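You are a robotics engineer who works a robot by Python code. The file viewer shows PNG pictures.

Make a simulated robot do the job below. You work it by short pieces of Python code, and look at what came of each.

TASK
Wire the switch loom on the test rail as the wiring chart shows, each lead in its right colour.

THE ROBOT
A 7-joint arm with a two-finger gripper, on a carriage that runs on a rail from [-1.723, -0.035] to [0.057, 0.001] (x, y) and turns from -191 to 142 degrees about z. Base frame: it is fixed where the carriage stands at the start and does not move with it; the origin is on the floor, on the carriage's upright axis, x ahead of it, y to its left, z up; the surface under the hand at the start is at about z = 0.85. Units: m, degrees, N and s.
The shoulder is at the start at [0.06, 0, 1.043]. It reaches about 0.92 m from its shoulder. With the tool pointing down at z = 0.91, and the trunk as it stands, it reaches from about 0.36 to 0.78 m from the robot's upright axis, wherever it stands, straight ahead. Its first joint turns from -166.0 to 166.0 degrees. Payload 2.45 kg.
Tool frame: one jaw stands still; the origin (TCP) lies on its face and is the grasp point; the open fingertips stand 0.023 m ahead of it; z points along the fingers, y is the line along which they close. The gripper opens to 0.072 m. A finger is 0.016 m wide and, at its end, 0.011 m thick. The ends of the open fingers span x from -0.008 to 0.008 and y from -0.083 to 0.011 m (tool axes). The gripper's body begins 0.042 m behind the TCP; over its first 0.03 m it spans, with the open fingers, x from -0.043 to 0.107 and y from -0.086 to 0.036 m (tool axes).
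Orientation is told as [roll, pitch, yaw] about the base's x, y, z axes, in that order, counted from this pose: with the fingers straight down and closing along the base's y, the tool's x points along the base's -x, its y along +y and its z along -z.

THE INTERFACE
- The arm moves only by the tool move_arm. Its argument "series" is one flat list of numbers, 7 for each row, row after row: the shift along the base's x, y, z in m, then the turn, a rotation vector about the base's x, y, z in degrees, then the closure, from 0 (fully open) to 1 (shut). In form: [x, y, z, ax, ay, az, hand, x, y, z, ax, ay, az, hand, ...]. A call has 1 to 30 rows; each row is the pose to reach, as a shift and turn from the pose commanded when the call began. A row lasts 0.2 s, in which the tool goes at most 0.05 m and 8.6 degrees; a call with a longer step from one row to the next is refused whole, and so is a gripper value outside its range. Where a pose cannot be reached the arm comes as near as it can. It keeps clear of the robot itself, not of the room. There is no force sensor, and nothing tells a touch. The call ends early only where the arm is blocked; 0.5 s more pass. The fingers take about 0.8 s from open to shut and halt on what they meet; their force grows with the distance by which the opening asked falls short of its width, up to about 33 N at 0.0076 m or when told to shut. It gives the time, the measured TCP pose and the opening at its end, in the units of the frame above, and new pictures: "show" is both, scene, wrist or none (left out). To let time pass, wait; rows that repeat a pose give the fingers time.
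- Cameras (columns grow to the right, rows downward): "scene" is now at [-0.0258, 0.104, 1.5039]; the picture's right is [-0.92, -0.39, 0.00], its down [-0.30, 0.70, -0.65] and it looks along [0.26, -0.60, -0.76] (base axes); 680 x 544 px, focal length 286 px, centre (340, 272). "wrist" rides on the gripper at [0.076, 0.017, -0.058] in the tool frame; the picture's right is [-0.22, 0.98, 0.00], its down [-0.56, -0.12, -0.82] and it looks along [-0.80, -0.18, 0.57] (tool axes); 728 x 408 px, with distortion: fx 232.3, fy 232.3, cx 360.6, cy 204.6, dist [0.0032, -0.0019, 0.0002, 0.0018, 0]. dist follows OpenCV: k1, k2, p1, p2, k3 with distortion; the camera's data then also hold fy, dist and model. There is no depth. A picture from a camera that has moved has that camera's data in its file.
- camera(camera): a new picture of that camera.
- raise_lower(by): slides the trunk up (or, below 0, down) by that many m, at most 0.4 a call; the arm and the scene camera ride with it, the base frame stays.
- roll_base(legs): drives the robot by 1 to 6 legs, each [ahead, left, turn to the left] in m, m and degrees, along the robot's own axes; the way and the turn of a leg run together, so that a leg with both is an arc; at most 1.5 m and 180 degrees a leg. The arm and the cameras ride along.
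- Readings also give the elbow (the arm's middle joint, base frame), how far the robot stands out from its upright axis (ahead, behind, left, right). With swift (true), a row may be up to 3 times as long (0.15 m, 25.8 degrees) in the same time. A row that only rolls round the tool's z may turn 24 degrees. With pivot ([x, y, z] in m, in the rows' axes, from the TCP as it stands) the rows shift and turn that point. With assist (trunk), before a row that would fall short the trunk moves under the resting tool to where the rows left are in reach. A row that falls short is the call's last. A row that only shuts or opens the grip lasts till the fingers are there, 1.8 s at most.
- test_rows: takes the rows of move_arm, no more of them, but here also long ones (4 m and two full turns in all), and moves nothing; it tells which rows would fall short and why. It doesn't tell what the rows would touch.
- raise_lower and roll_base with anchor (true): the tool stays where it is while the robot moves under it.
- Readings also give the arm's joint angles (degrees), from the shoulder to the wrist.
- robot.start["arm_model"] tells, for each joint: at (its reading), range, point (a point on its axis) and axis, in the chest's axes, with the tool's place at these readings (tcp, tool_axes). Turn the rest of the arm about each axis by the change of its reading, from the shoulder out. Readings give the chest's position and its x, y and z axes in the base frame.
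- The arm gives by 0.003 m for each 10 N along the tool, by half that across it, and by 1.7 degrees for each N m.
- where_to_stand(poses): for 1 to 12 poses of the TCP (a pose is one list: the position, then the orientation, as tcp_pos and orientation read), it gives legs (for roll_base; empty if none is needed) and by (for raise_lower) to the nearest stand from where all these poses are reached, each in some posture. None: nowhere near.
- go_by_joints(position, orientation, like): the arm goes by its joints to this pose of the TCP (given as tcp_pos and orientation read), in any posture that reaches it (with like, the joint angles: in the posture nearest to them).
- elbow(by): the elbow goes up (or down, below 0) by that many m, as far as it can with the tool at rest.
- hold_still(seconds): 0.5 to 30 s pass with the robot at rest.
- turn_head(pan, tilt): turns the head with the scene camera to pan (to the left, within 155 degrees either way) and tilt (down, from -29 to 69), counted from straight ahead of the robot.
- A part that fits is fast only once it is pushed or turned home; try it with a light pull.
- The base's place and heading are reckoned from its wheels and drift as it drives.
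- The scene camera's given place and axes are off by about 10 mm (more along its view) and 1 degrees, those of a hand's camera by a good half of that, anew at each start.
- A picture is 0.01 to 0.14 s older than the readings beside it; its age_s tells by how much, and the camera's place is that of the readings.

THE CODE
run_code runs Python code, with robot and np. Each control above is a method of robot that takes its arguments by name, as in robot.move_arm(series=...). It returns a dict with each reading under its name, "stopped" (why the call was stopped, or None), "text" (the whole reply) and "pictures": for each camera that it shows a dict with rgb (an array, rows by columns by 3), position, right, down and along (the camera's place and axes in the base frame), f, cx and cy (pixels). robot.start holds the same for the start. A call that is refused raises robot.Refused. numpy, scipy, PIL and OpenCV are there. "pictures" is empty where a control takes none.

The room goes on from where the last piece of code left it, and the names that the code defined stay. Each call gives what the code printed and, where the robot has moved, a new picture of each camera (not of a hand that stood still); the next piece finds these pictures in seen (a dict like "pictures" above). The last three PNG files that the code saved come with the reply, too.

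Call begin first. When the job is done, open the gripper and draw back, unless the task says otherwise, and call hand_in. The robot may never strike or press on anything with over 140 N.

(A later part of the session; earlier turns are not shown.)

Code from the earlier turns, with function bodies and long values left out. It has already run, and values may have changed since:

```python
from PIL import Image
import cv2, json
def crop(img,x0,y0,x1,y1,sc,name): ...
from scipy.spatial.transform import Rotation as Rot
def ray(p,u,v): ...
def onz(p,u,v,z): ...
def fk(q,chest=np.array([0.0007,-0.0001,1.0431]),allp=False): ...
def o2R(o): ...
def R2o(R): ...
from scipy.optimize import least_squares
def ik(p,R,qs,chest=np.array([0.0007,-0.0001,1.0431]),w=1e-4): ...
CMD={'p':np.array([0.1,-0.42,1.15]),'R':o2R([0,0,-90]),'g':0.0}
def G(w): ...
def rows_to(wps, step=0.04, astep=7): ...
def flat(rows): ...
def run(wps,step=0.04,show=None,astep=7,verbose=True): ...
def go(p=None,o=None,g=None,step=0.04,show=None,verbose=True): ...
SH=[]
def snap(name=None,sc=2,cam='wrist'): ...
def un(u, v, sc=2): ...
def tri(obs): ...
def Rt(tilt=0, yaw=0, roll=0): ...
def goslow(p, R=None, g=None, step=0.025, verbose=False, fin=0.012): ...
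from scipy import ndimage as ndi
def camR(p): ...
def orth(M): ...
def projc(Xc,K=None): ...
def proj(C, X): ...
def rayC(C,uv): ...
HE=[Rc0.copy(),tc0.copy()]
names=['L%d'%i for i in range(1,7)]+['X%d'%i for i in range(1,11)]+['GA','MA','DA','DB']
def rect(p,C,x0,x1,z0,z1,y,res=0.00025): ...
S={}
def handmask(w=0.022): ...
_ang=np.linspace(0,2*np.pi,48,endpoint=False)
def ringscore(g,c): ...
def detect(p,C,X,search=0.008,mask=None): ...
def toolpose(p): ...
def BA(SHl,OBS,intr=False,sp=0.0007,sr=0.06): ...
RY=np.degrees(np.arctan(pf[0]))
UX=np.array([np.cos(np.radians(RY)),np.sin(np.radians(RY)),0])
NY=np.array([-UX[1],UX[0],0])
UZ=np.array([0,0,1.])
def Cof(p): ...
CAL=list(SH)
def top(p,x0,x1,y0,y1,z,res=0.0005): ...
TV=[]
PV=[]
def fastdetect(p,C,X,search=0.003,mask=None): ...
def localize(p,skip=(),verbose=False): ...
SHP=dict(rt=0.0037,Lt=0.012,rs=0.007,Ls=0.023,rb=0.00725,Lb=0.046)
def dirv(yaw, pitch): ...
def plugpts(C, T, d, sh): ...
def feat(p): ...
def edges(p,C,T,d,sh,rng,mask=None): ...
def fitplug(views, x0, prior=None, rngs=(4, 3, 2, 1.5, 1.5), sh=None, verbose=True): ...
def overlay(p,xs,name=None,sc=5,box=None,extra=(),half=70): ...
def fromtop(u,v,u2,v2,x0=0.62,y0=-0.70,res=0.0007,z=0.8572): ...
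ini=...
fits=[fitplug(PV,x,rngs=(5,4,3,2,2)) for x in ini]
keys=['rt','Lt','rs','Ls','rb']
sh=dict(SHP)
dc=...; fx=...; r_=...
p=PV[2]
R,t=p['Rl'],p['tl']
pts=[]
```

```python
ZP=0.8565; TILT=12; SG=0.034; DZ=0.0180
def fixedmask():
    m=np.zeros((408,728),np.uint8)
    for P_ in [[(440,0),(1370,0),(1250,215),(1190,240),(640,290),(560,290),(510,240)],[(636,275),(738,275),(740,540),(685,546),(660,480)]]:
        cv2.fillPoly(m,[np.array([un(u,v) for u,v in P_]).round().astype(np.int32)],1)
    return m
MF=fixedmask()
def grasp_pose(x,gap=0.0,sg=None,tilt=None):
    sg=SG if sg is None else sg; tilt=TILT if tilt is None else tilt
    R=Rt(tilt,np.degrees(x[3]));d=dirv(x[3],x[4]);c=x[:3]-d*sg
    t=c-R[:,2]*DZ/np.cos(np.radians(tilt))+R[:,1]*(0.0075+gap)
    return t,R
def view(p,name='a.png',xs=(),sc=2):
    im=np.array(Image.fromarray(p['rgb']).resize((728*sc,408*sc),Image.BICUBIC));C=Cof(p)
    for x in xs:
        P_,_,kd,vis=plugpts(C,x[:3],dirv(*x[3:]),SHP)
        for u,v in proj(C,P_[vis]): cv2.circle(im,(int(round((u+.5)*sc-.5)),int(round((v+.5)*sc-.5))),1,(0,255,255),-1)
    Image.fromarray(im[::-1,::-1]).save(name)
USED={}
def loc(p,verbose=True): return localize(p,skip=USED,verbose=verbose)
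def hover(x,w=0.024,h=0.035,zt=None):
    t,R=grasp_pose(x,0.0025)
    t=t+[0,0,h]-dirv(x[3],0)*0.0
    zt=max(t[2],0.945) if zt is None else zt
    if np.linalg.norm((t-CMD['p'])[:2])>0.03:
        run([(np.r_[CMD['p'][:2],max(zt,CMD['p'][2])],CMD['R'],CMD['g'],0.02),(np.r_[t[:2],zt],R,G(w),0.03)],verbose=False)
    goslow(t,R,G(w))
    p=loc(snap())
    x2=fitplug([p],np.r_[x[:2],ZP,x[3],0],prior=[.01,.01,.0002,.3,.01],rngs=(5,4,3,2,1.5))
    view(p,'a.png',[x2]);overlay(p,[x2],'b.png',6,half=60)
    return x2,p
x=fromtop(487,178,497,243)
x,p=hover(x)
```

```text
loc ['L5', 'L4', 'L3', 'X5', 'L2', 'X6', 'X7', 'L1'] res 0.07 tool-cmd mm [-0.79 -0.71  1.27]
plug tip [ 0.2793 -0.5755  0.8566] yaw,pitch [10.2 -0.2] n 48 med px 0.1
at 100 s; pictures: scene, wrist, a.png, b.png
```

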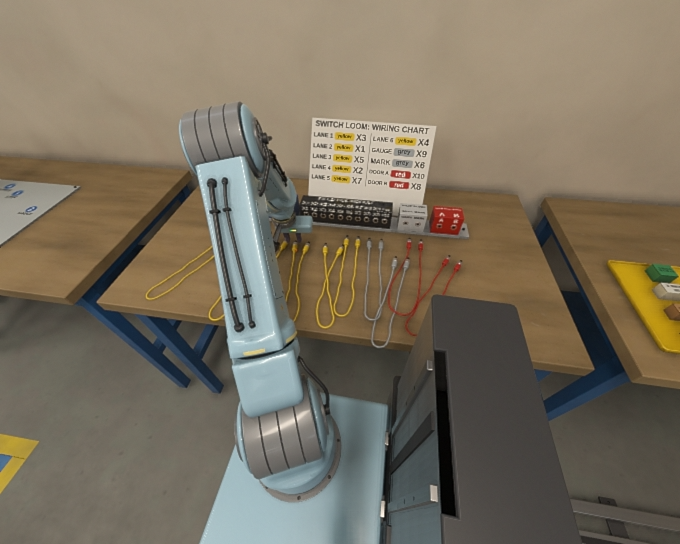

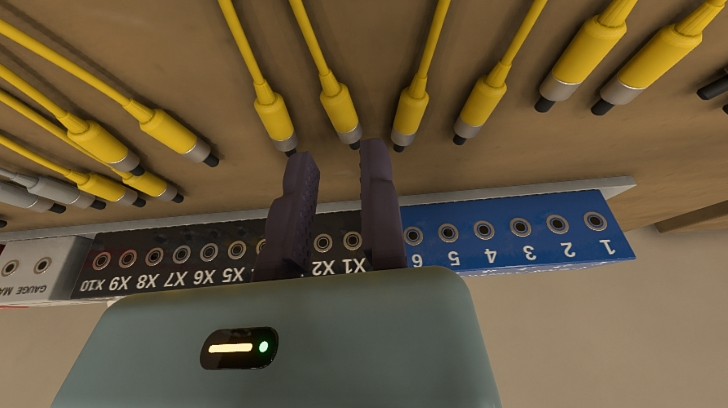

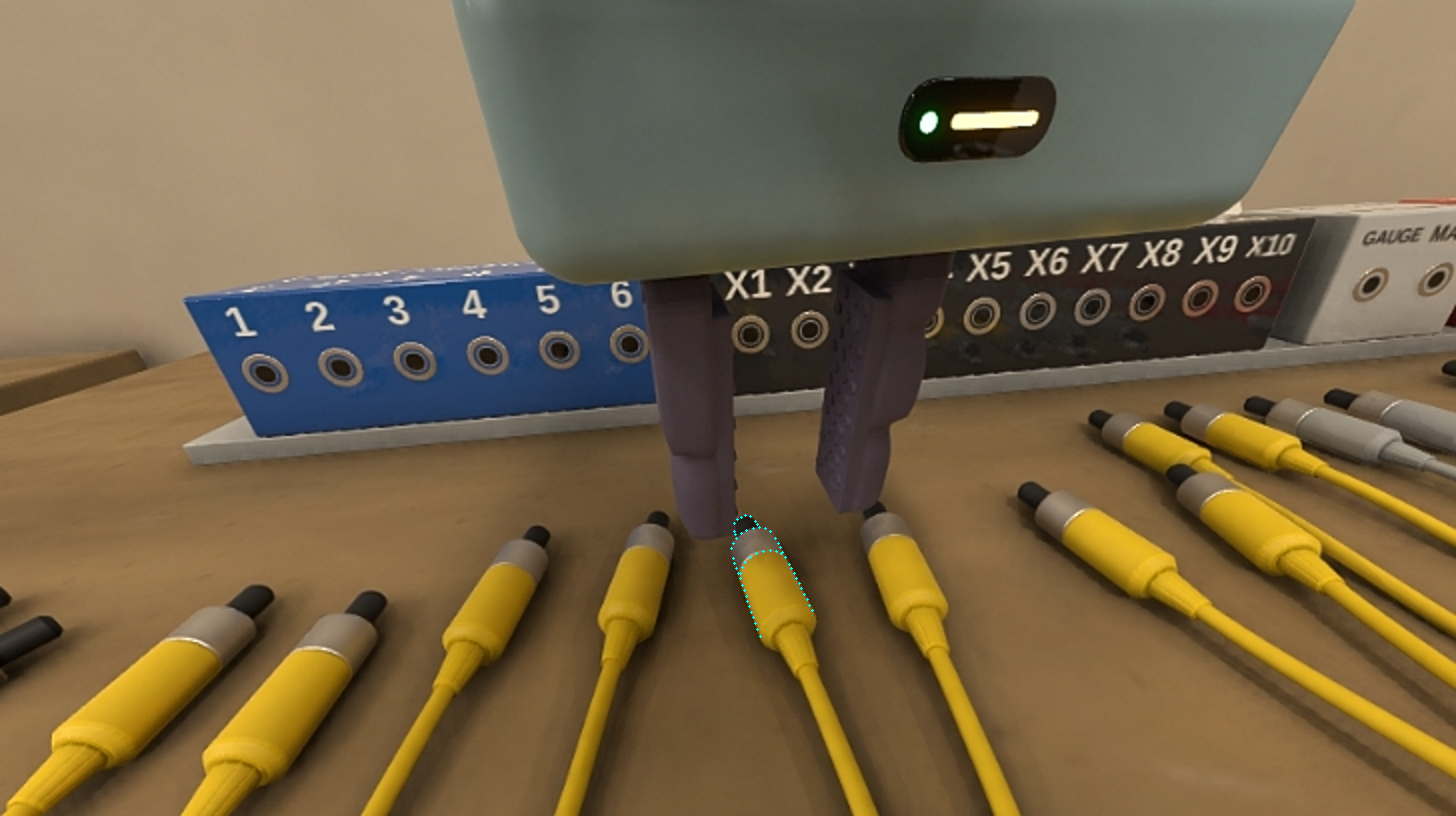

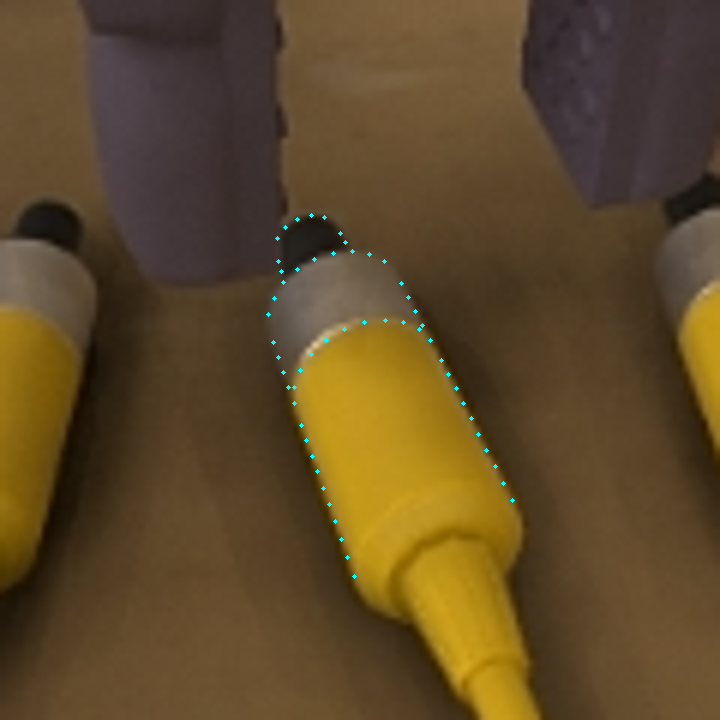

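```python
RV=Rt(TILT)
def inhand_view(p,Rv=None):
    Rv=RV if Rv is None else Rv
    q={'rgb':p['rgb'],'w':p['w'],'C':(Rv@HE[0],Rv@HE[1]),'mask':MF}
    return q
def to_virtual(x,R,t):
    T=RV@R.T@(x[:3]-t);d=RV@R.T@dirv(*x[3:]);return np.r_[T,np.arctan2(d[0],-d[1]),np.arcsin(d[2])]
def descend(x,w=None,sg=None):
    t,R=grasp_pose(x,0.0025,sg);g=CMD['g'] if w is None else G(w)
    run([(t+[0,0,0.02],R,g,0.006),(t+[0,0,0.004],R,g,0.005),(t,R,g,0.002)])
    p=loc(snap());x2=fitplug([dict(p,mask=MF)],x,prior=[.002,.002,.0002,.05,.01],rngs=(3,2,1.5))
    print('in tool',(to_virtual(x2,p['Rl'],p['tl'])[:3]*1e3).round(2))
    return x2,p
x2,p=descend(x)
view(p,'a.png',[x2])
```

```text
tcp [0.2826, -0.5365, 0.8736] err mm [ 0.2  0.  -1.1] [-0.1, -12.1, -80.0] w 0.0237 q [65.4, 45.7, -8.9, 101.0, 4.9, 25.7, -7.6]
loc ['L4', 'L3', 'L2', 'L1'] res 0.05 tool-cmd mm [ 0.06 -0.07 -0.17]
plug tip [ 0.2792 -0.5751  0.8568] yaw,pitch [10.  -0.4] n 32 med px 0.1
in tool [ -9.88 -37.37 -17.79]
at 103 s; pictures: scene, wrist, a.png
```

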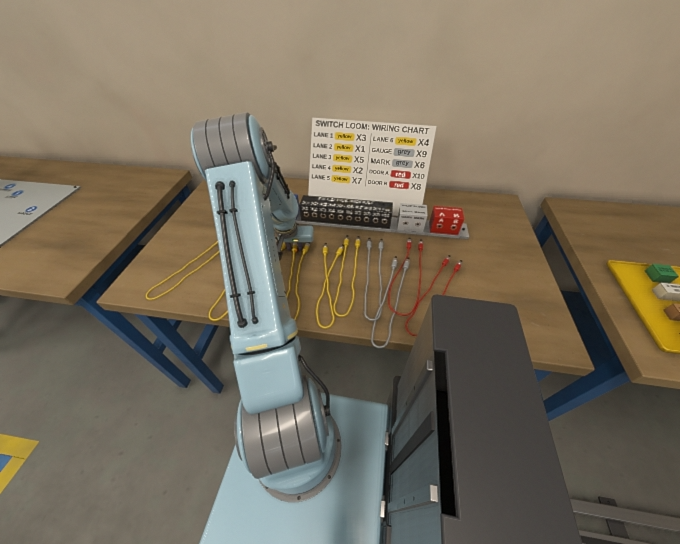

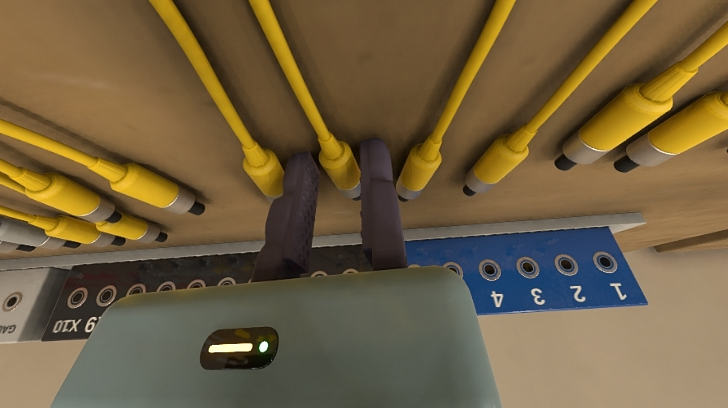

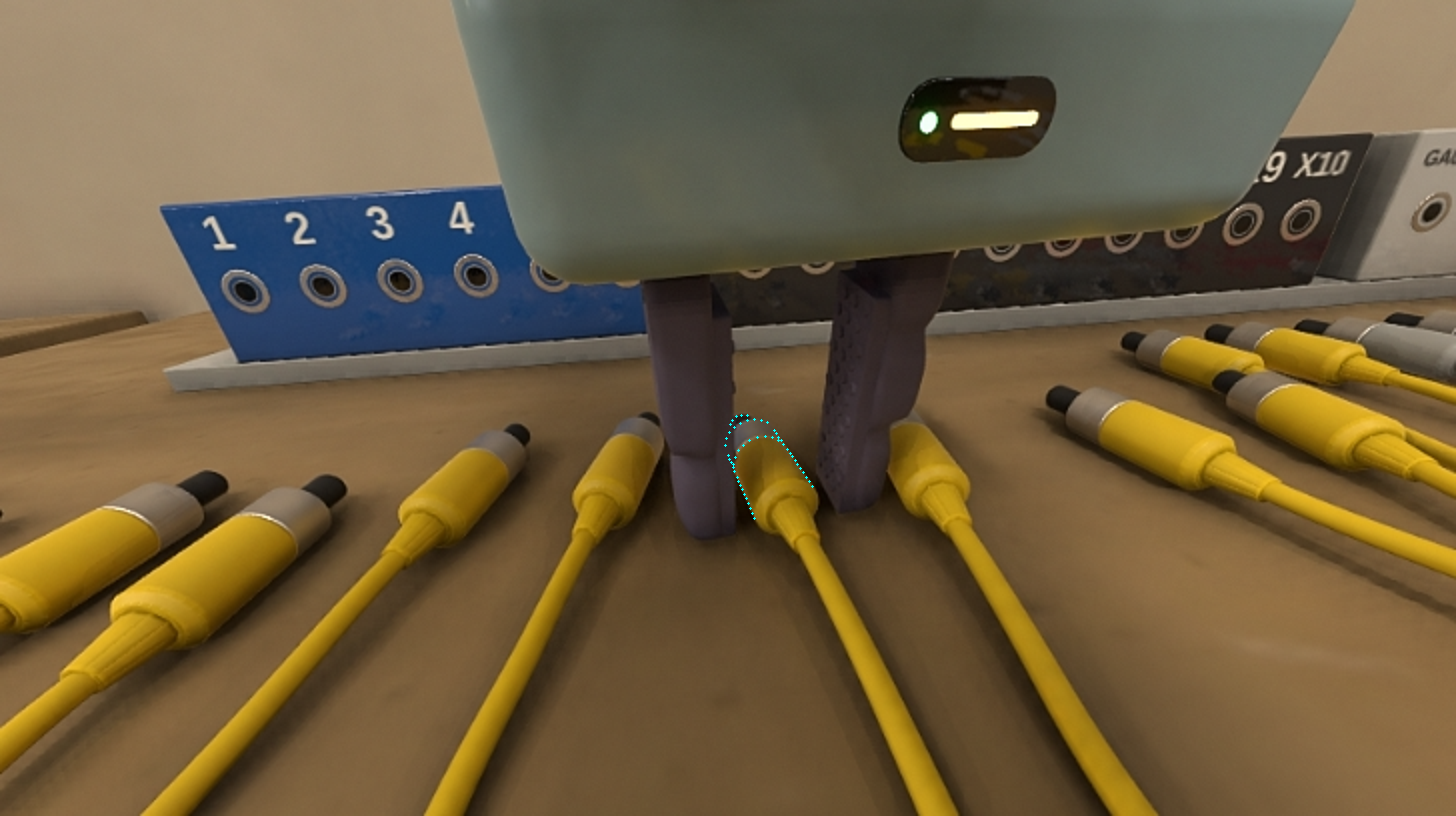

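```python
def close(x2,p):
    xv=to_virtual(x2,p['Rl'],p['tl']);R=CMD['R']
    t=CMD['p']+R[:,1]*np.clip(xv[0]+0.0078,-0.004,0.002)
    run([(t,R,CMD['g'],0.0015),(t,R,G(0.016)),(t,R,G(0.012)),(t,R,G(0.009)),(t,R,1.0),(t,R,1.0)])
    xv[0]=-0.0068;xv[3]=0
    return xv
def measure(xv,name='b.png',prior=(0.0006,0.002,0.0006,0.02,0.04)):
    p=snap();q=inhand_view(p)
    xn=fitplug([q],xv,prior=prior,rngs=(3,2,1.5,1.5));overlay(q,[xn],name,8,half=45)
    return xn,p
xv=close(x2,p)
xv1,p=measure(xv,'a.png')
go(CMD['p']+[0,0,0.035],step=0.007)
xv2,p=measure(xv1); view(p,'c.png')
```

```text
tcp [0.281, -0.536, 0.875] err mm [0.6 0.9 0.3] [-0.1, -12.1, -80.0] w 0.0133 q [65.7, 45.6, -8.8, 101.1, 4.9, 25.6, -7.8]
plug tip [-0.0065 -0.0372 -0.0179] yaw,pitch [-0.5 -0.4] n 21 med px 0.09
tcp [0.2809, -0.5376, 0.9091] err mm [ 0.5 -0.7 -0.6] [-0.1, -12.1, -80.0] w 0.0133 q [64.8, 42.1, -10.0, 100.7, 3.1, 30.2, -8.5]
plug tip [-0.0065 -0.0374 -0.0178] yaw,pitch [-0.4  0.3] n 21 med px 0.15
at 106 s; pictures: scene, wrist, a.png, b.png, c.png
```

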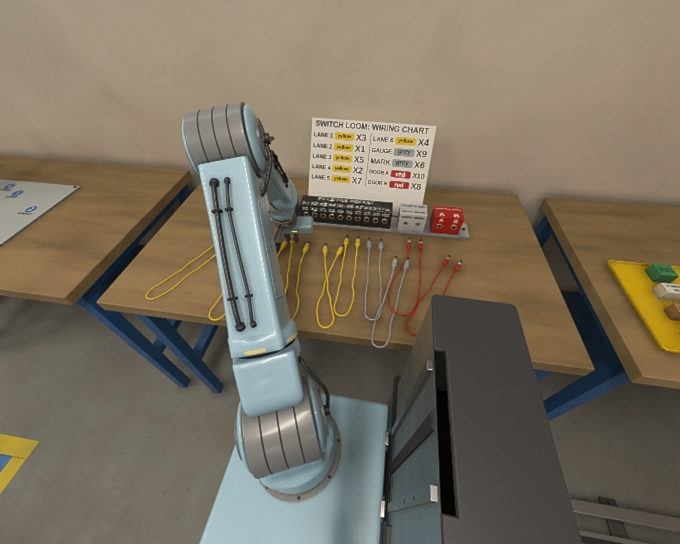

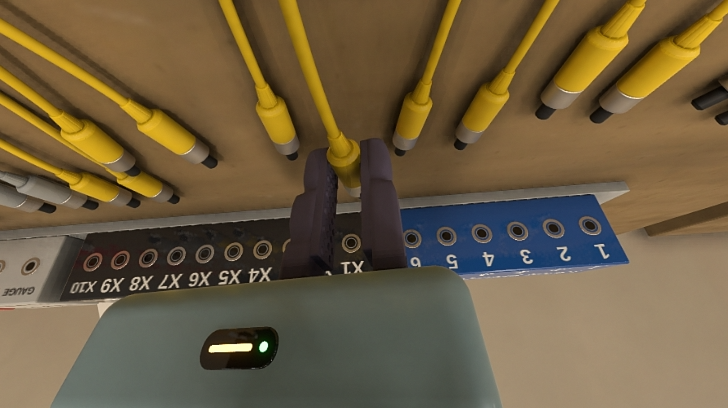

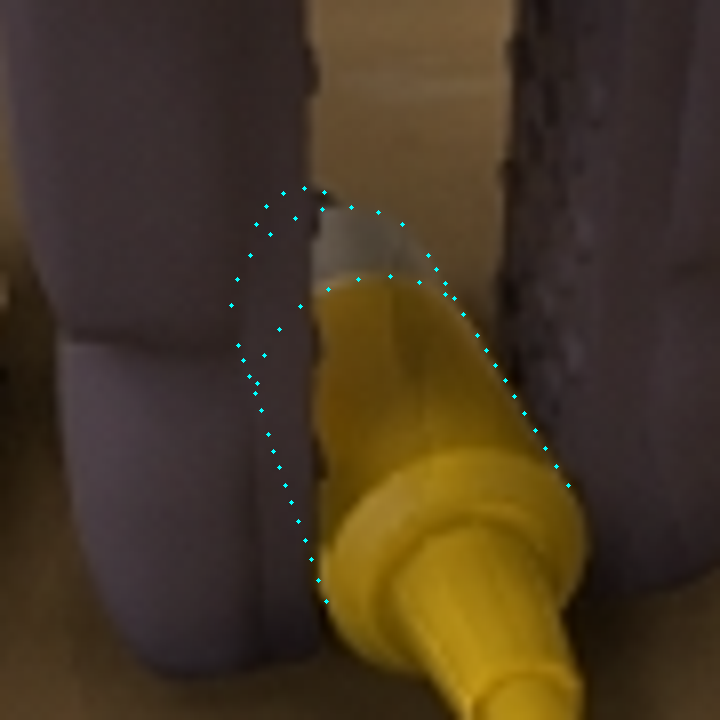

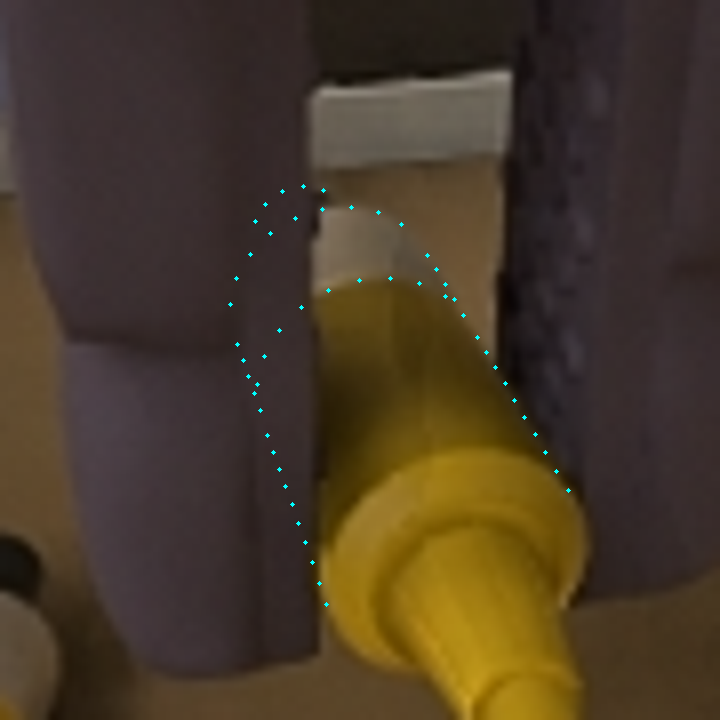

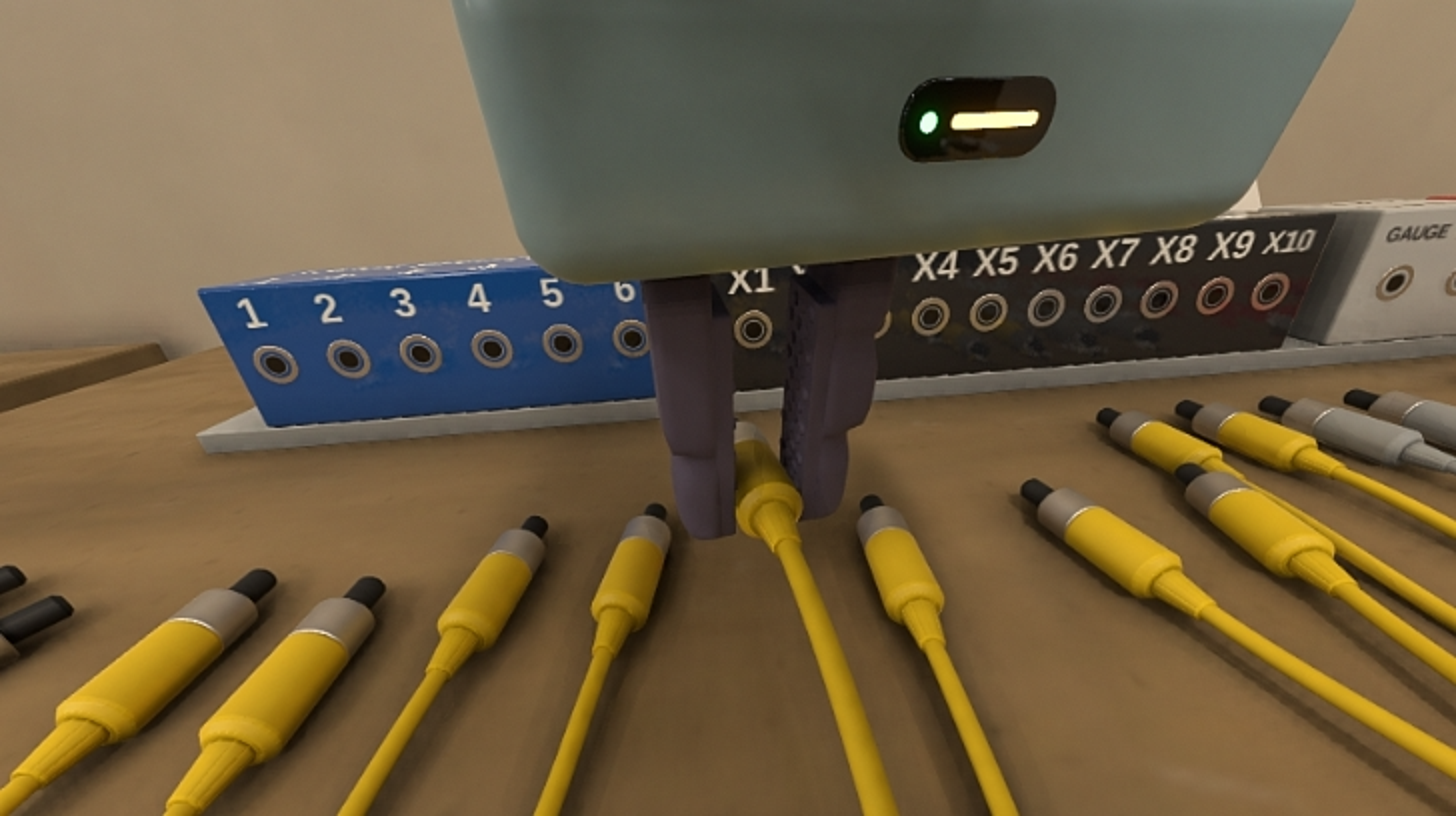

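```python
SHP.update(r1=0.0042,r2=0.0031,Lr=0.0445)
def plugpts(C,T,d,sh):
    v=C[1]-T; vp=v-(v@d)*d; D=np.linalg.norm(vp); e1=vp/D; e2=np.cross(d,e1)
    P_=[];Tn=[];kd=[]
    def side(s0,s1,r,n,k,r_end=None):
        r_end=r if r_end is None else r_end; sl=(r_end-r)/(s1-s0)
        rc=r+sl*(-(v@d)-s0)  # cone radius at the camera's station
        ca=np.clip(rc/D,-1,1);sa=np.sqrt(1-ca*ca)
        for sg in (1,-1):
            n_=ca*e1+sg*sa*e2
            for s_ in np.linspace(s0,s1,n): P_.append(T-d*s_+(r+sl*(s_-s0))*n_);Tn.append(d-sl*n_);kd.append(k)
    def arc(s_,r,angs,k):
        for a in angs: P_.append(T-d*s_+r*(np.cos(a)*e1+np.sin(a)*e2));Tn.append(-np.sin(a)*e1+np.cos(a)*e2);kd.append(k)
    side(0.0015,sh['Lt']-0.002,sh['rt'],6,0)
    arc(0.0005,sh['rt']-0.0002,np.linspace(-.9,.9,5),1)
    arc(sh['Lt'],sh['rs'],np.linspace(-1.1,1.1,13),2)
    side(sh['Lt']+0.001,sh['Ls']-0.001,sh['rs'],5,3)
    arc(sh['Ls'],sh['rb'],np.linspace(-1.1,1.1,13),4)
    side(sh['Ls']+0.002,0.043,sh['rb'],10,5)
    a=np.linspace(1.6,2.3,5);arc(sh['Lr'],sh['rb'],np.r_[a,-a],6)
    side(0.055,0.060,sh['r1'],4,7,sh['r2'])
    P_=np.array(P_);Tn=np.array(Tn);kd=np.array(kd)
    vis=np.ones(len(P_),bool)
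    for i in np.where(kd<=1)[0]:
        w=C[1]-P_[i];den=w@d
        if den<0:
            lam=((T-d*sh['Lt']-P_[i])@d)/den; Q=P_[i]+lam*w-(T-d*sh['Lt'])
            vis[i]=np.linalg.norm(Q)>sh['rs']+0.0005
    va=np.degrees(np.arctan2(D,-(v@d)-0.045))
    if va>45: vis[kd==6]=False
    if va<25: vis[kd==7]=False
    return P_,Tn,kd,vis
SHP.update(r1=0.0036,r2=0.0031)
vs=[q for q in SH if 'Rl' in q][-2:]
allv=PV+vs
fx2=np.array([fx[2],fx[3],fx[4],fx[5]]);sh=dict(SHP);keys=['rt','Lt','rs','Ls','rb','Lr','r1','r2'];dc=np.zeros((5,3))
for rng in (4,3,2,1.5,1.5):
    Cs=[(Cof(p)[0],Cof(p)[1]+dc[i]) for i,p in enumerate(allv)]
    E=[[edges(p,C,x[:3],dirv(*x[3:]),sh,rng,handmask(p['w'])) for p,C in zip(allv,Cs)] for x in fx2]
    def f(y):
        s2=dict(sh);s2.update(zip(keys,y[:8]));d_=y[8:23].reshape(5,3);o=[]
        for k,x in enumerate(y[23:].reshape(-1,5)):
            for i,p in enumerate(allv):
                C=(Cof(p)[0],Cof(p)[1]+d_[i]);q,nr,ok,w=E[k][i]
                o.append((((proj(C,plugpts(C,x[:3],dirv(*x[3:]),s2)[0])-q)*nr).sum(1)*w)[ok]/0.3)
        return np.r_[np.concatenate(o),d_[:3].ravel()/0.0005,d_[3:].ravel()/0.0002]
    r_=least_squares(f,np.r_[[sh[k] for k in keys],dc.ravel(),fx2.ravel()],loss='cauchy',f_scale=1.5,x_scale='jac',max_nfev=10)
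    y=r_.x;sh.update(zip(keys,y[:8]));dc=y[8:23].reshape(5,3);fx2=y[23:].reshape(-1,5)
print({k:round(float(v),5) for k,v in sh.items()},(dc*1e3).round(2),np.median(abs(r_.fun))*.3)
print(np.c_[fx2[:,:3].round(4),np.degrees(fx2[:,3:]).round(1)])
SHP.update(sh)
xv2,p=measure(xv1,'b.png',prior=(0.0006,0.002,0.0006,0.02,0.04))
xv3,p=measure(xv1,'c.png',prior=(0.002,0.005,0.003,0.05,0.1))
overlay(vs[1],[fx2[2]],'a.png',6,half=60);
```

```text
{'rt': 0.00382, 'Lt': 0.01214, 'rs': 0.00734, 'Ls': 0.02298, 'rb': 0.00744, 'Lb': 0.0445, 'r1': 0.0036, 'r2': 0.0031, 'Lr': 0.0445} [[0. 0. 0.]
 [0. 0. 0.]
 [0. 0. 0.]
 [0. 0. 0.]
 [0. 0. 0.]] 0.29999999999999855
[[ 0.4264 -0.5639  0.8565  1.1    -0.4   ]
 [ 0.389  -0.557   0.8566  1.8    -0.4   ]
 [ 0.3489 -0.5809  0.8564 -4.6    -0.5   ]
 [ 0.3086 -0.5826  0.8566 -7.     -0.5   ]]
plug tip [-0.0071 -0.0394 -0.019 ] yaw,pitch [-0.8 -0.1] n 33 med px 0.19
plug tip [-0.0074 -0.0397 -0.0191] yaw,pitch [-1.1 -0. ] n 34 med px 0.18
at 106 s; pictures: b.png, c.png, a.png
```

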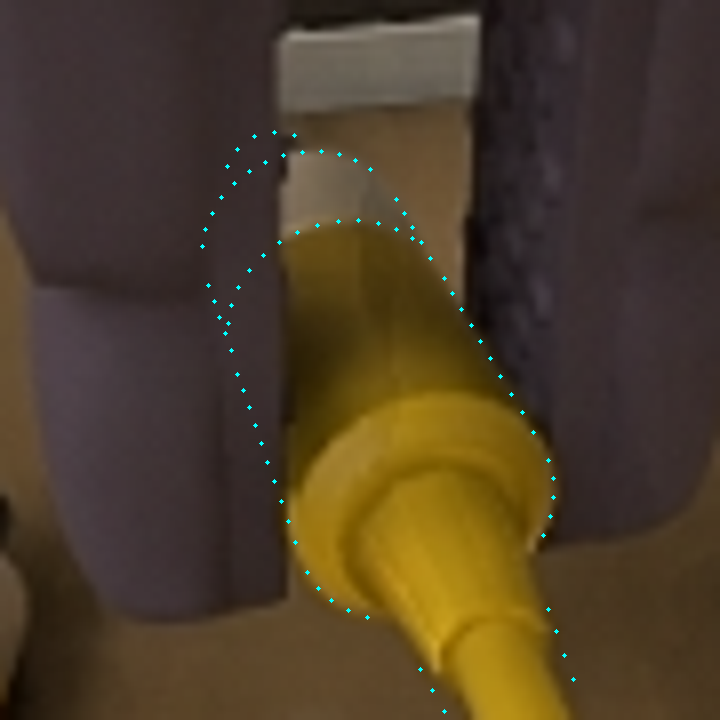

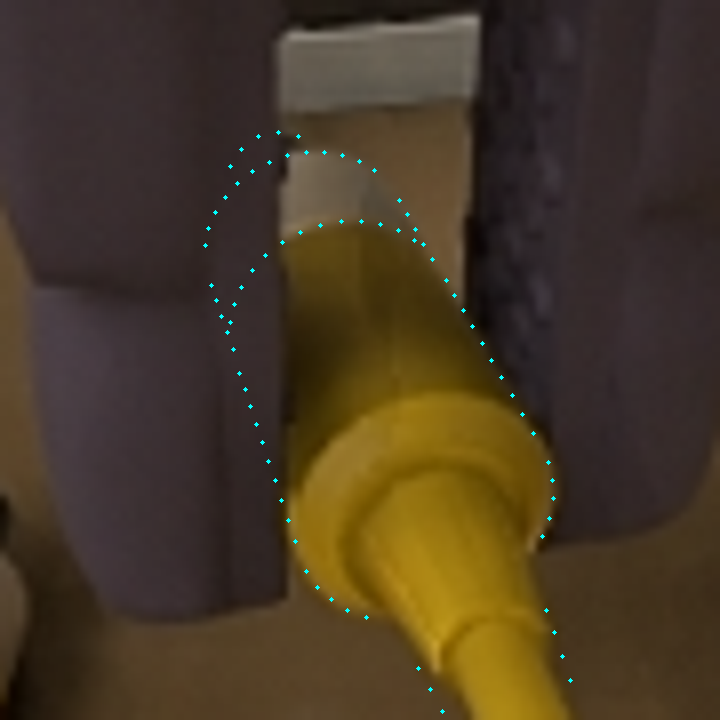

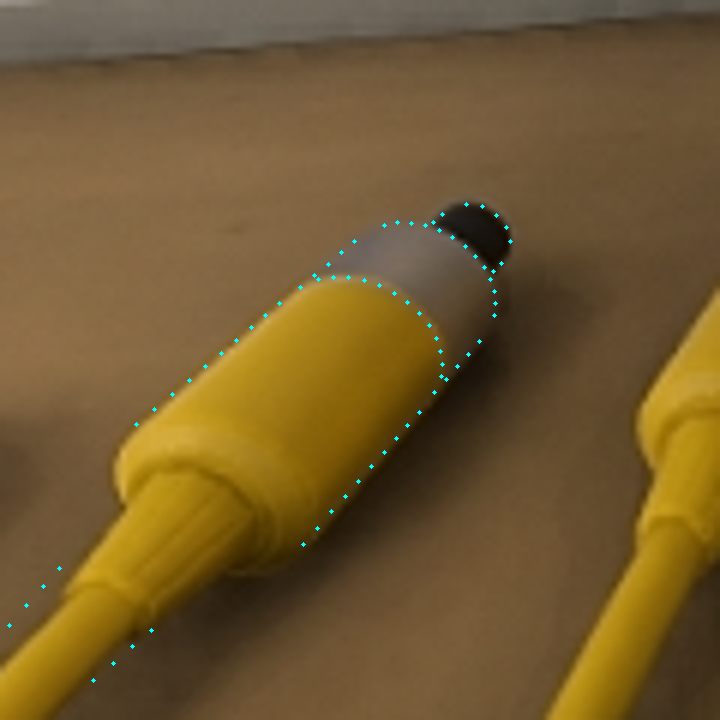

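```python
import inspect
def plugpts(C,T,d,sh):
    v=C[1]-T; vp=v-(v@d)*d; D=np.linalg.norm(vp); e1=vp/D; e2=np.array([d[1]*e1[2]-d[2]*e1[1],d[2]*e1[0]-d[0]*e1[2],d[0]*e1[1]-d[1]*e1[0]])
    P_=[];Tn=[];kd=[]
    def side(s0,s1,r,n,k,r_end=None):
        r_end=r if r_end is None else r_end; sl=(r_end-r)/(s1-s0)
        rc=r+sl*(-(v@d)-s0)
        ca=np.clip(rc/D,-1,1);sa=np.sqrt(1-ca*ca);ss=np.linspace(s0,s1,n)[:,None]
        for sg in (1,-1):
            n_=ca*e1+sg*sa*e2
            P_.append(T-d*ss+(r+sl*(ss-s0))*n_);Tn.append(np.tile(d-sl*n_,(n,1)));kd.append([k]*n)
    def arc(s_,r,a,k):
        a=a[:,None];P_.append(T-d*s_+r*(np.cos(a)*e1+np.sin(a)*e2));Tn.append(-np.sin(a)*e1+np.cos(a)*e2);kd.append([k]*len(a))
    side(0.0015,sh['Lt']-0.002,sh['rt'],6,0)
    arc(0.0005,sh['rt']-0.0002,np.linspace(-.9,.9,5),1)
    arc(sh['Lt'],sh['rs'],np.linspace(-1.1,1.1,13),2)
    side(sh['Lt']+0.001,sh['Ls']-0.001,sh['rs'],5,3)
    arc(sh['Ls'],sh['rb'],np.linspace(-1.1,1.1,13),4)
    side(sh['Ls']+0.002,0.041,sh['rb'],10,5)
    a=np.linspace(1.6,2.3,5);arc(sh['Lr'],sh['rb'],np.r_[a,-a],6)
    side(0.0515,0.054,sh['r1'],3,7,sh['r1']-0.0003)
    P_=np.vstack(P_);Tn=np.vstack(Tn);kd=np.concatenate(kd)
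    vis=np.ones(len(P_),bool);i=kd<=1
    w=C[1]-P_[i];den=w@d;B=T-d*sh['Lt'];lam=((B-P_[i])@d)/np.where(abs(den)<1e-9,1e-9,den)
    vis[i]=(den>=0)|(np.linalg.norm(P_[i]+lam[:,None]*w-B,axis=1)>sh['rs']+0.0005)
    va=np.degrees(np.arctan2(D,-(v@d)-0.045))
    if va>55: vis[kd==6]=False
    if va<28: vis[kd==7]=False
    return P_,Tn,kd,vis
SHP.update(r1=0.0033,Lr=0.043)
fx2=np.array([fx[2],fx[3],fx[4],fx[5]]);sh=dict(SHP);keys=['rt','Lt','rs','Ls','rb','Lr','r1'];dc=np.zeros((5,3));nk=7
for rng in (3,2,1.5,1.5):
    Cs=[(Cof(p)[0],Cof(p)[1]+dc[i]) for i,p in enumerate(allv)]
    E=[[edges(p,C,x[:3],dirv(*x[3:]),sh,rng,handmask(p['w'])) for p,C in zip(allv,Cs)] for x in fx2]
    y0=np.r_[[sh[k] for k in keys],dc.ravel(),fx2.ravel()];scl=np.r_[[1e-3]*(nk+15),np.tile([1e-3]*3+[.02]*2,4)]
    def f(z):
        y=y0+z*scl
        s2=dict(sh);s2.update(zip(keys,y[:nk]));d_=y[nk:nk+15].reshape(5,3);o=[]
        for k,x in enumerate(y[nk+15:].reshape(-1,5)):
            for i,p in enumerate(allv):
                C=(Cof(p)[0],Cof(p)[1]+d_[i]);q,nr,ok,w=E[k][i]
                o.append((((proj(C,plugpts(C,x[:3],dirv(*x[3:]),s2)[0])-q)*nr).sum(1)*w)[ok]/0.3)
        return np.r_[np.concatenate(o),d_[:3].ravel()/0.0005,d_[3:].ravel()/0.0002,z*0.1]
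    r_=least_squares(f,np.zeros(len(y0)),loss='soft_l1',f_scale=0.7,max_nfev=25)
    y=y0+r_.x*scl;sh.update(zip(keys,y[:nk]));dc=y[nk:nk+15].reshape(5,3);fx2=y[nk+15:].reshape(-1,5)
print({k:round(float(v),5) for k,v in sh.items()},(dc*1e3).round(2),np.median(abs(r_.fun))*.3)
print(np.c_[fx2[:,:3].round(4),np.degrees(fx2[:,3:]).round(1)])
SHP.update(sh)
xv2,p=measure(xv1,'b.png',prior=(0.0006,0.002,0.0006,0.02,0.04))
xv3,p=measure(xv1,'c.png',prior=(0.002,0.005,0.003,0.05,0.1))
overlay(vs[1],[fx2[2]],'a.png',6,half=60);
```

```text
{'rt': 0.00382, 'Lt': 0.01204, 'rs': 0.00741, 'Ls': 0.02285, 'rb': 0.00749, 'Lb': 0.0445, 'r1': 0.00346, 'r2': 0.0031, 'Lr': 0.04358} [[-0.15  0.98  0.33]
 [ 0.15 -0.37 -0.27]
 [-0.02 -0.03 -0.04]
 [-0.05 -0.1  -0.04]
 [ 0.05  0.08  0.04]] 0.10055605664085102
[[ 0.4263 -0.5639  0.8564  1.     -0.1   ]
 [ 0.389  -0.557   0.8565  1.8    -0.2   ]
 [ 0.3489 -0.5808  0.8564 -4.4    -0.2   ]
 [ 0.3084 -0.5827  0.8565 -6.7    -0.2   ]]
plug tip [-0.0066 -0.0385 -0.0183] yaw,pitch [-0.1  0.6] n 39 med px 0.1
plug tip [-0.0067 -0.0388 -0.0184] yaw,pitch [-0.   0.9] n 39 med px 0.08
at 106 s; pictures: b.png, c.png, a.png
```

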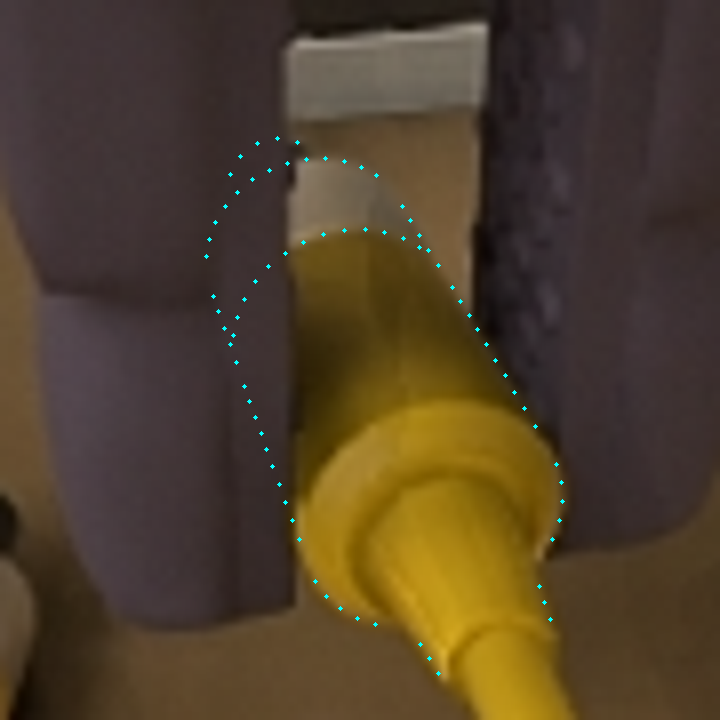

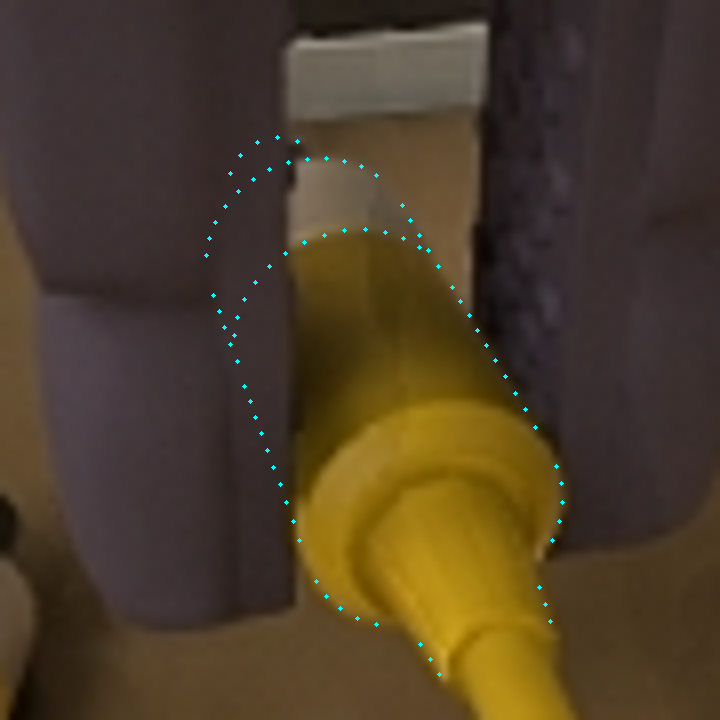

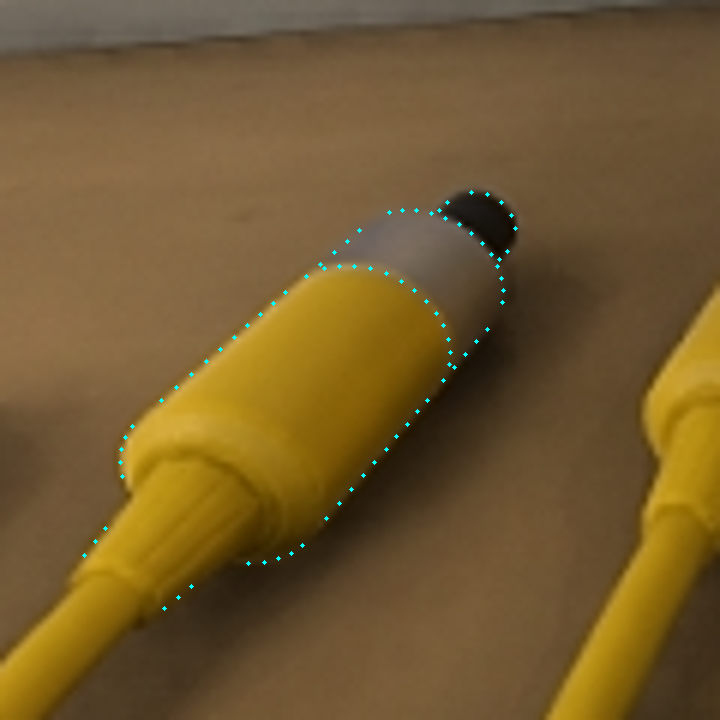

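```python
def ins_pose(n,xv,out):
    # tool pose that puts the pin's tip 'out' in front of socket n, along the socket's axis
    R=Rot.from_euler('z',np.radians(RY)).as_matrix()@Rot.from_euler('x',xv[4]).as_matrix()@Rot.from_euler('z',-xv[3]).as_matrix()@RV
    return S[n]+NY*out-R@RV.T@xv[:3],R
def tip_err(n,p,xv):
    T=p['tl']+p['Rl']@RV.T@xv[:3];d=p['Rl']@RV.T@dirv(*xv[3:]);e=T-S[n]
    return np.array([e@UX,e@NY,e[2]]),np.degrees([d@UX,d[2]])
def carry(n,xv,z=0.965,via=None,step=0.02):
    t,R=ins_pose(n,xv,0.006);c=CMD['p']
    w=[(np.r_[c[:2],z],CMD['R'],1.0,0.015)]
    if via is not None: w+=[(np.array(v),R,1.0,step) for v in via]
    w+=[(np.r_[(t+NY*0.04)[:2],z],R,1.0,step),(t+NY*0.02+[0,0,0.012],R,1.0,0.012),(t+NY*0.006,R,1.0,0.006),(t,R,1.0,0.003)]
    return run(w,astep=5)
def align(n,xv,out=0.003,it=4,tol=0.00025):
    for k in range(it):
        p=loc(snap(),False);e,a=tip_err(n,p,xv);print('align',p['nob'],'tip err mm',(e*1e3).round(2),'ang',a.round(2))
        if abs(e[0])<tol and abs(e[2])<tol and abs(e[1]-out)<0.001: break
        if k==it-1: break
        go(CMD['p']-UX*e[0]-UZ*e[2]-NY*(e[1]-out),step=0.002,verbose=False)
    return p,e
xv=np.array([-0.0065,-0.038,-0.018,0,0.005])
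print(dirv(*xv[3:]), ins_pose('L2',xv,0)[1]@RV.T@dirv(*xv[3:]))
carry('L2',xv)
xm,p=measure(xv,'b.png',prior=(0.0006,0.0006,0.0006,0.02,0.04))
p,e=align('L2',xv);view(p,'a.png')
```

```text
[ 0.         -0.9999875   0.00499998] [ 1.95716139e-02 -9.99808458e-01 -1.24775470e-17]
tcp [0.4667, -0.6262, 0.9114] err mm [-0.6  0.5 -0.9] [-0.2, -12.0, -88.6] w 0.0133 q [51.7, 64.0, -18.1, 52.2, -5.2, 64.4, 6.6]
plug tip [-0.0065 -0.0383 -0.0182] yaw,pitch [-0.   0.6] n 40 med px 0.11
align 8 tip err mm [-0.43  6.67 -0.09] ang [0.17 0.33]
align 8 tip err mm [0.18 3.09 0.79] ang [0.12 0.22]
align 8 tip err mm [-0.54  1.52  0.15] ang [0.12 0.25]
align 8 tip err mm [ 0.5   3.85 -0.82] ang [0.15 0.27]
at 113 s; pictures: scene, wrist, b.png, a.png
```

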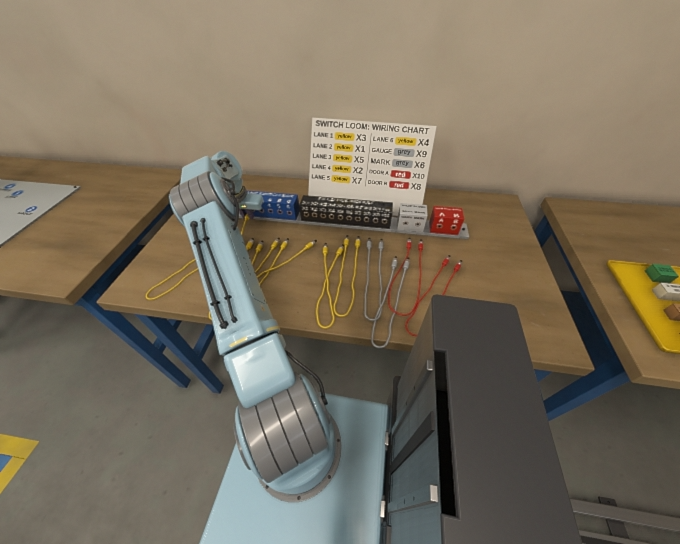

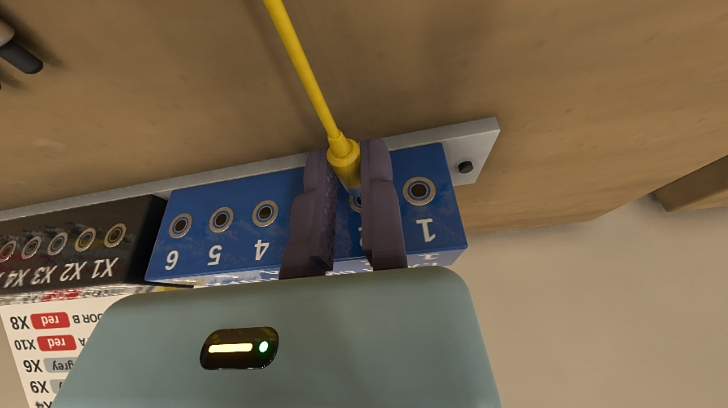

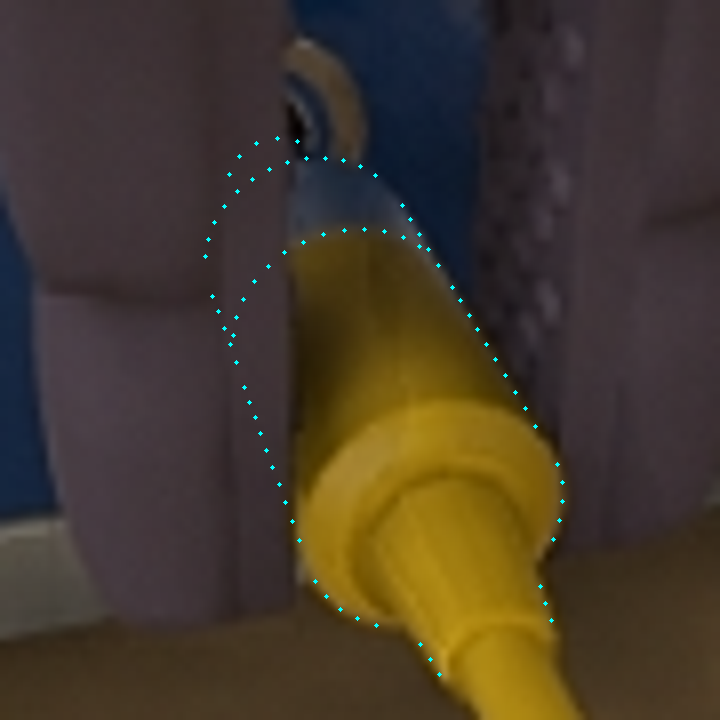

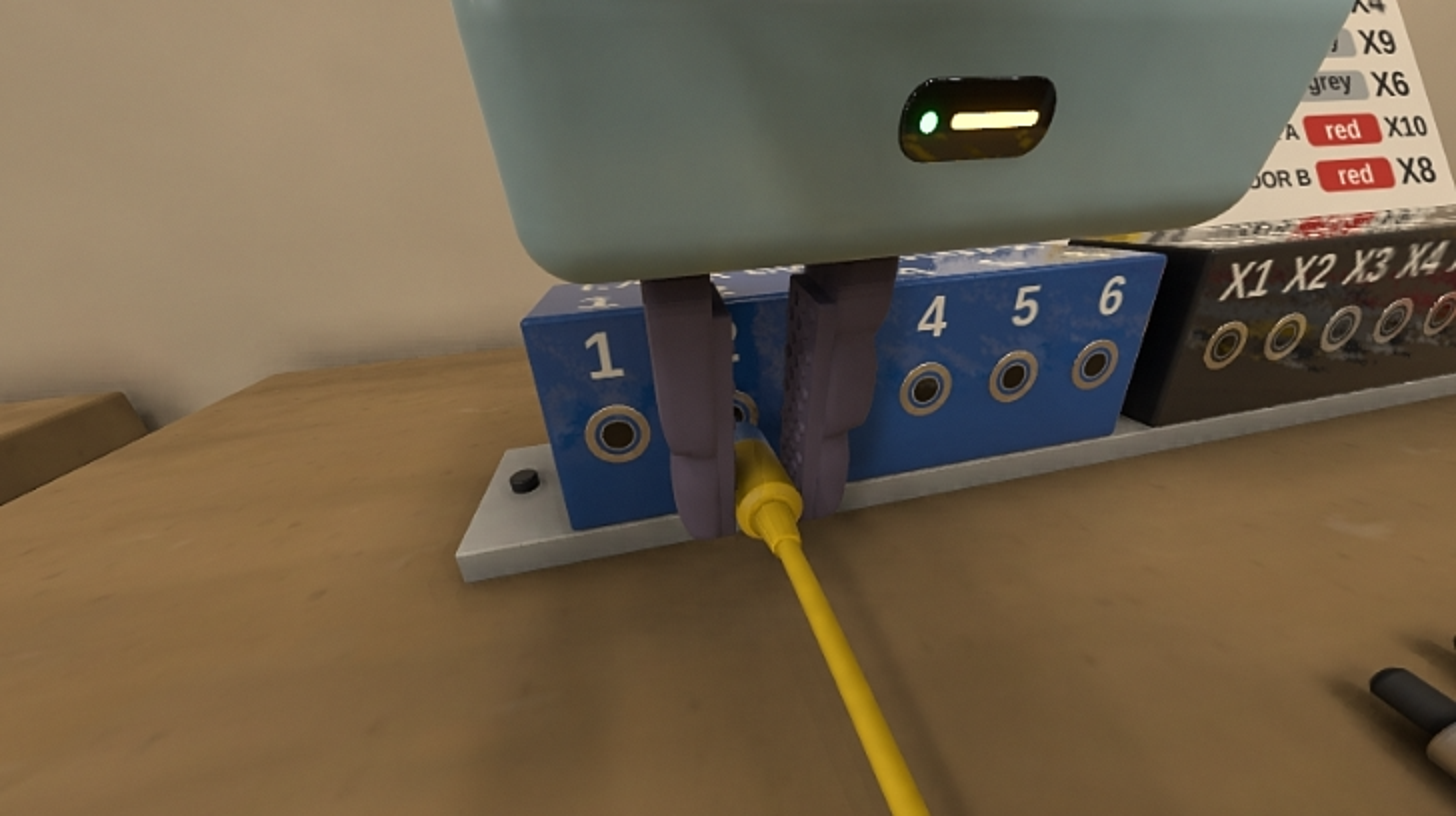

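```python
BI=[p_['tl']-p_['cmd']['p'] for p_ in SH[-4:]];print((np.array(BI)*1e3).round(2))
bias=np.mean(BI,0)
def to_depth(n,xv,out,bias,step=0.001,lat=(0,0)):
    t,R=ins_pose(n,xv,out);t=t-bias+UX*lat[0]+UZ*lat[1]
    r=run([(t,R,1.0,step)],verbose=False)
    p=loc(snap(),False);e,a=tip_err(n,p,xv)
    xm=fitplug([inhand_view(p)],xv,prior=(0.0006,0.002,0.0006,0.02,0.04),rngs=(3,2,1.5),verbose=False)
    e2,a2=tip_err(n,p,xm)
    print('cmd %.1f'%(out*1e3),'n',p['nob'],'tip',(e*1e3).round(2),a.round(2),'| refit',(e2*1e3).round(2),a2.round(1),'w',r['grip_width'])
    return p,e,e2,xm
p,e,e2,xm=to_depth('L2',xv,0.002,bias)
p,e,e2,xm=to_depth('L2',xv,-0.003,bias)
overlay(inhand_view(p),[xm],'b.png',8,half=45);
```

```text
[[-0.5   0.78 -0.33]
 [-0.3   0.84  0.53]
 [-0.81 -0.64  0.66]
 [-0.34  0.23 -0.18]]
cmd 2.0 n 8 tip [-0.66  1.5  -0.06] [0.11 0.26] | refit [-0.62  1.29 -0.3 ] [0.1 0.4] w 0.0133
cmd -3.0 n 8 tip [-0.14 -1.75  0.13] [0.03 0.14] | refit [ 0.01 -2.15 -0.08] [0.3 0.5] w 0.0133
at 116 s; pictures: scene, wrist, b.png
```

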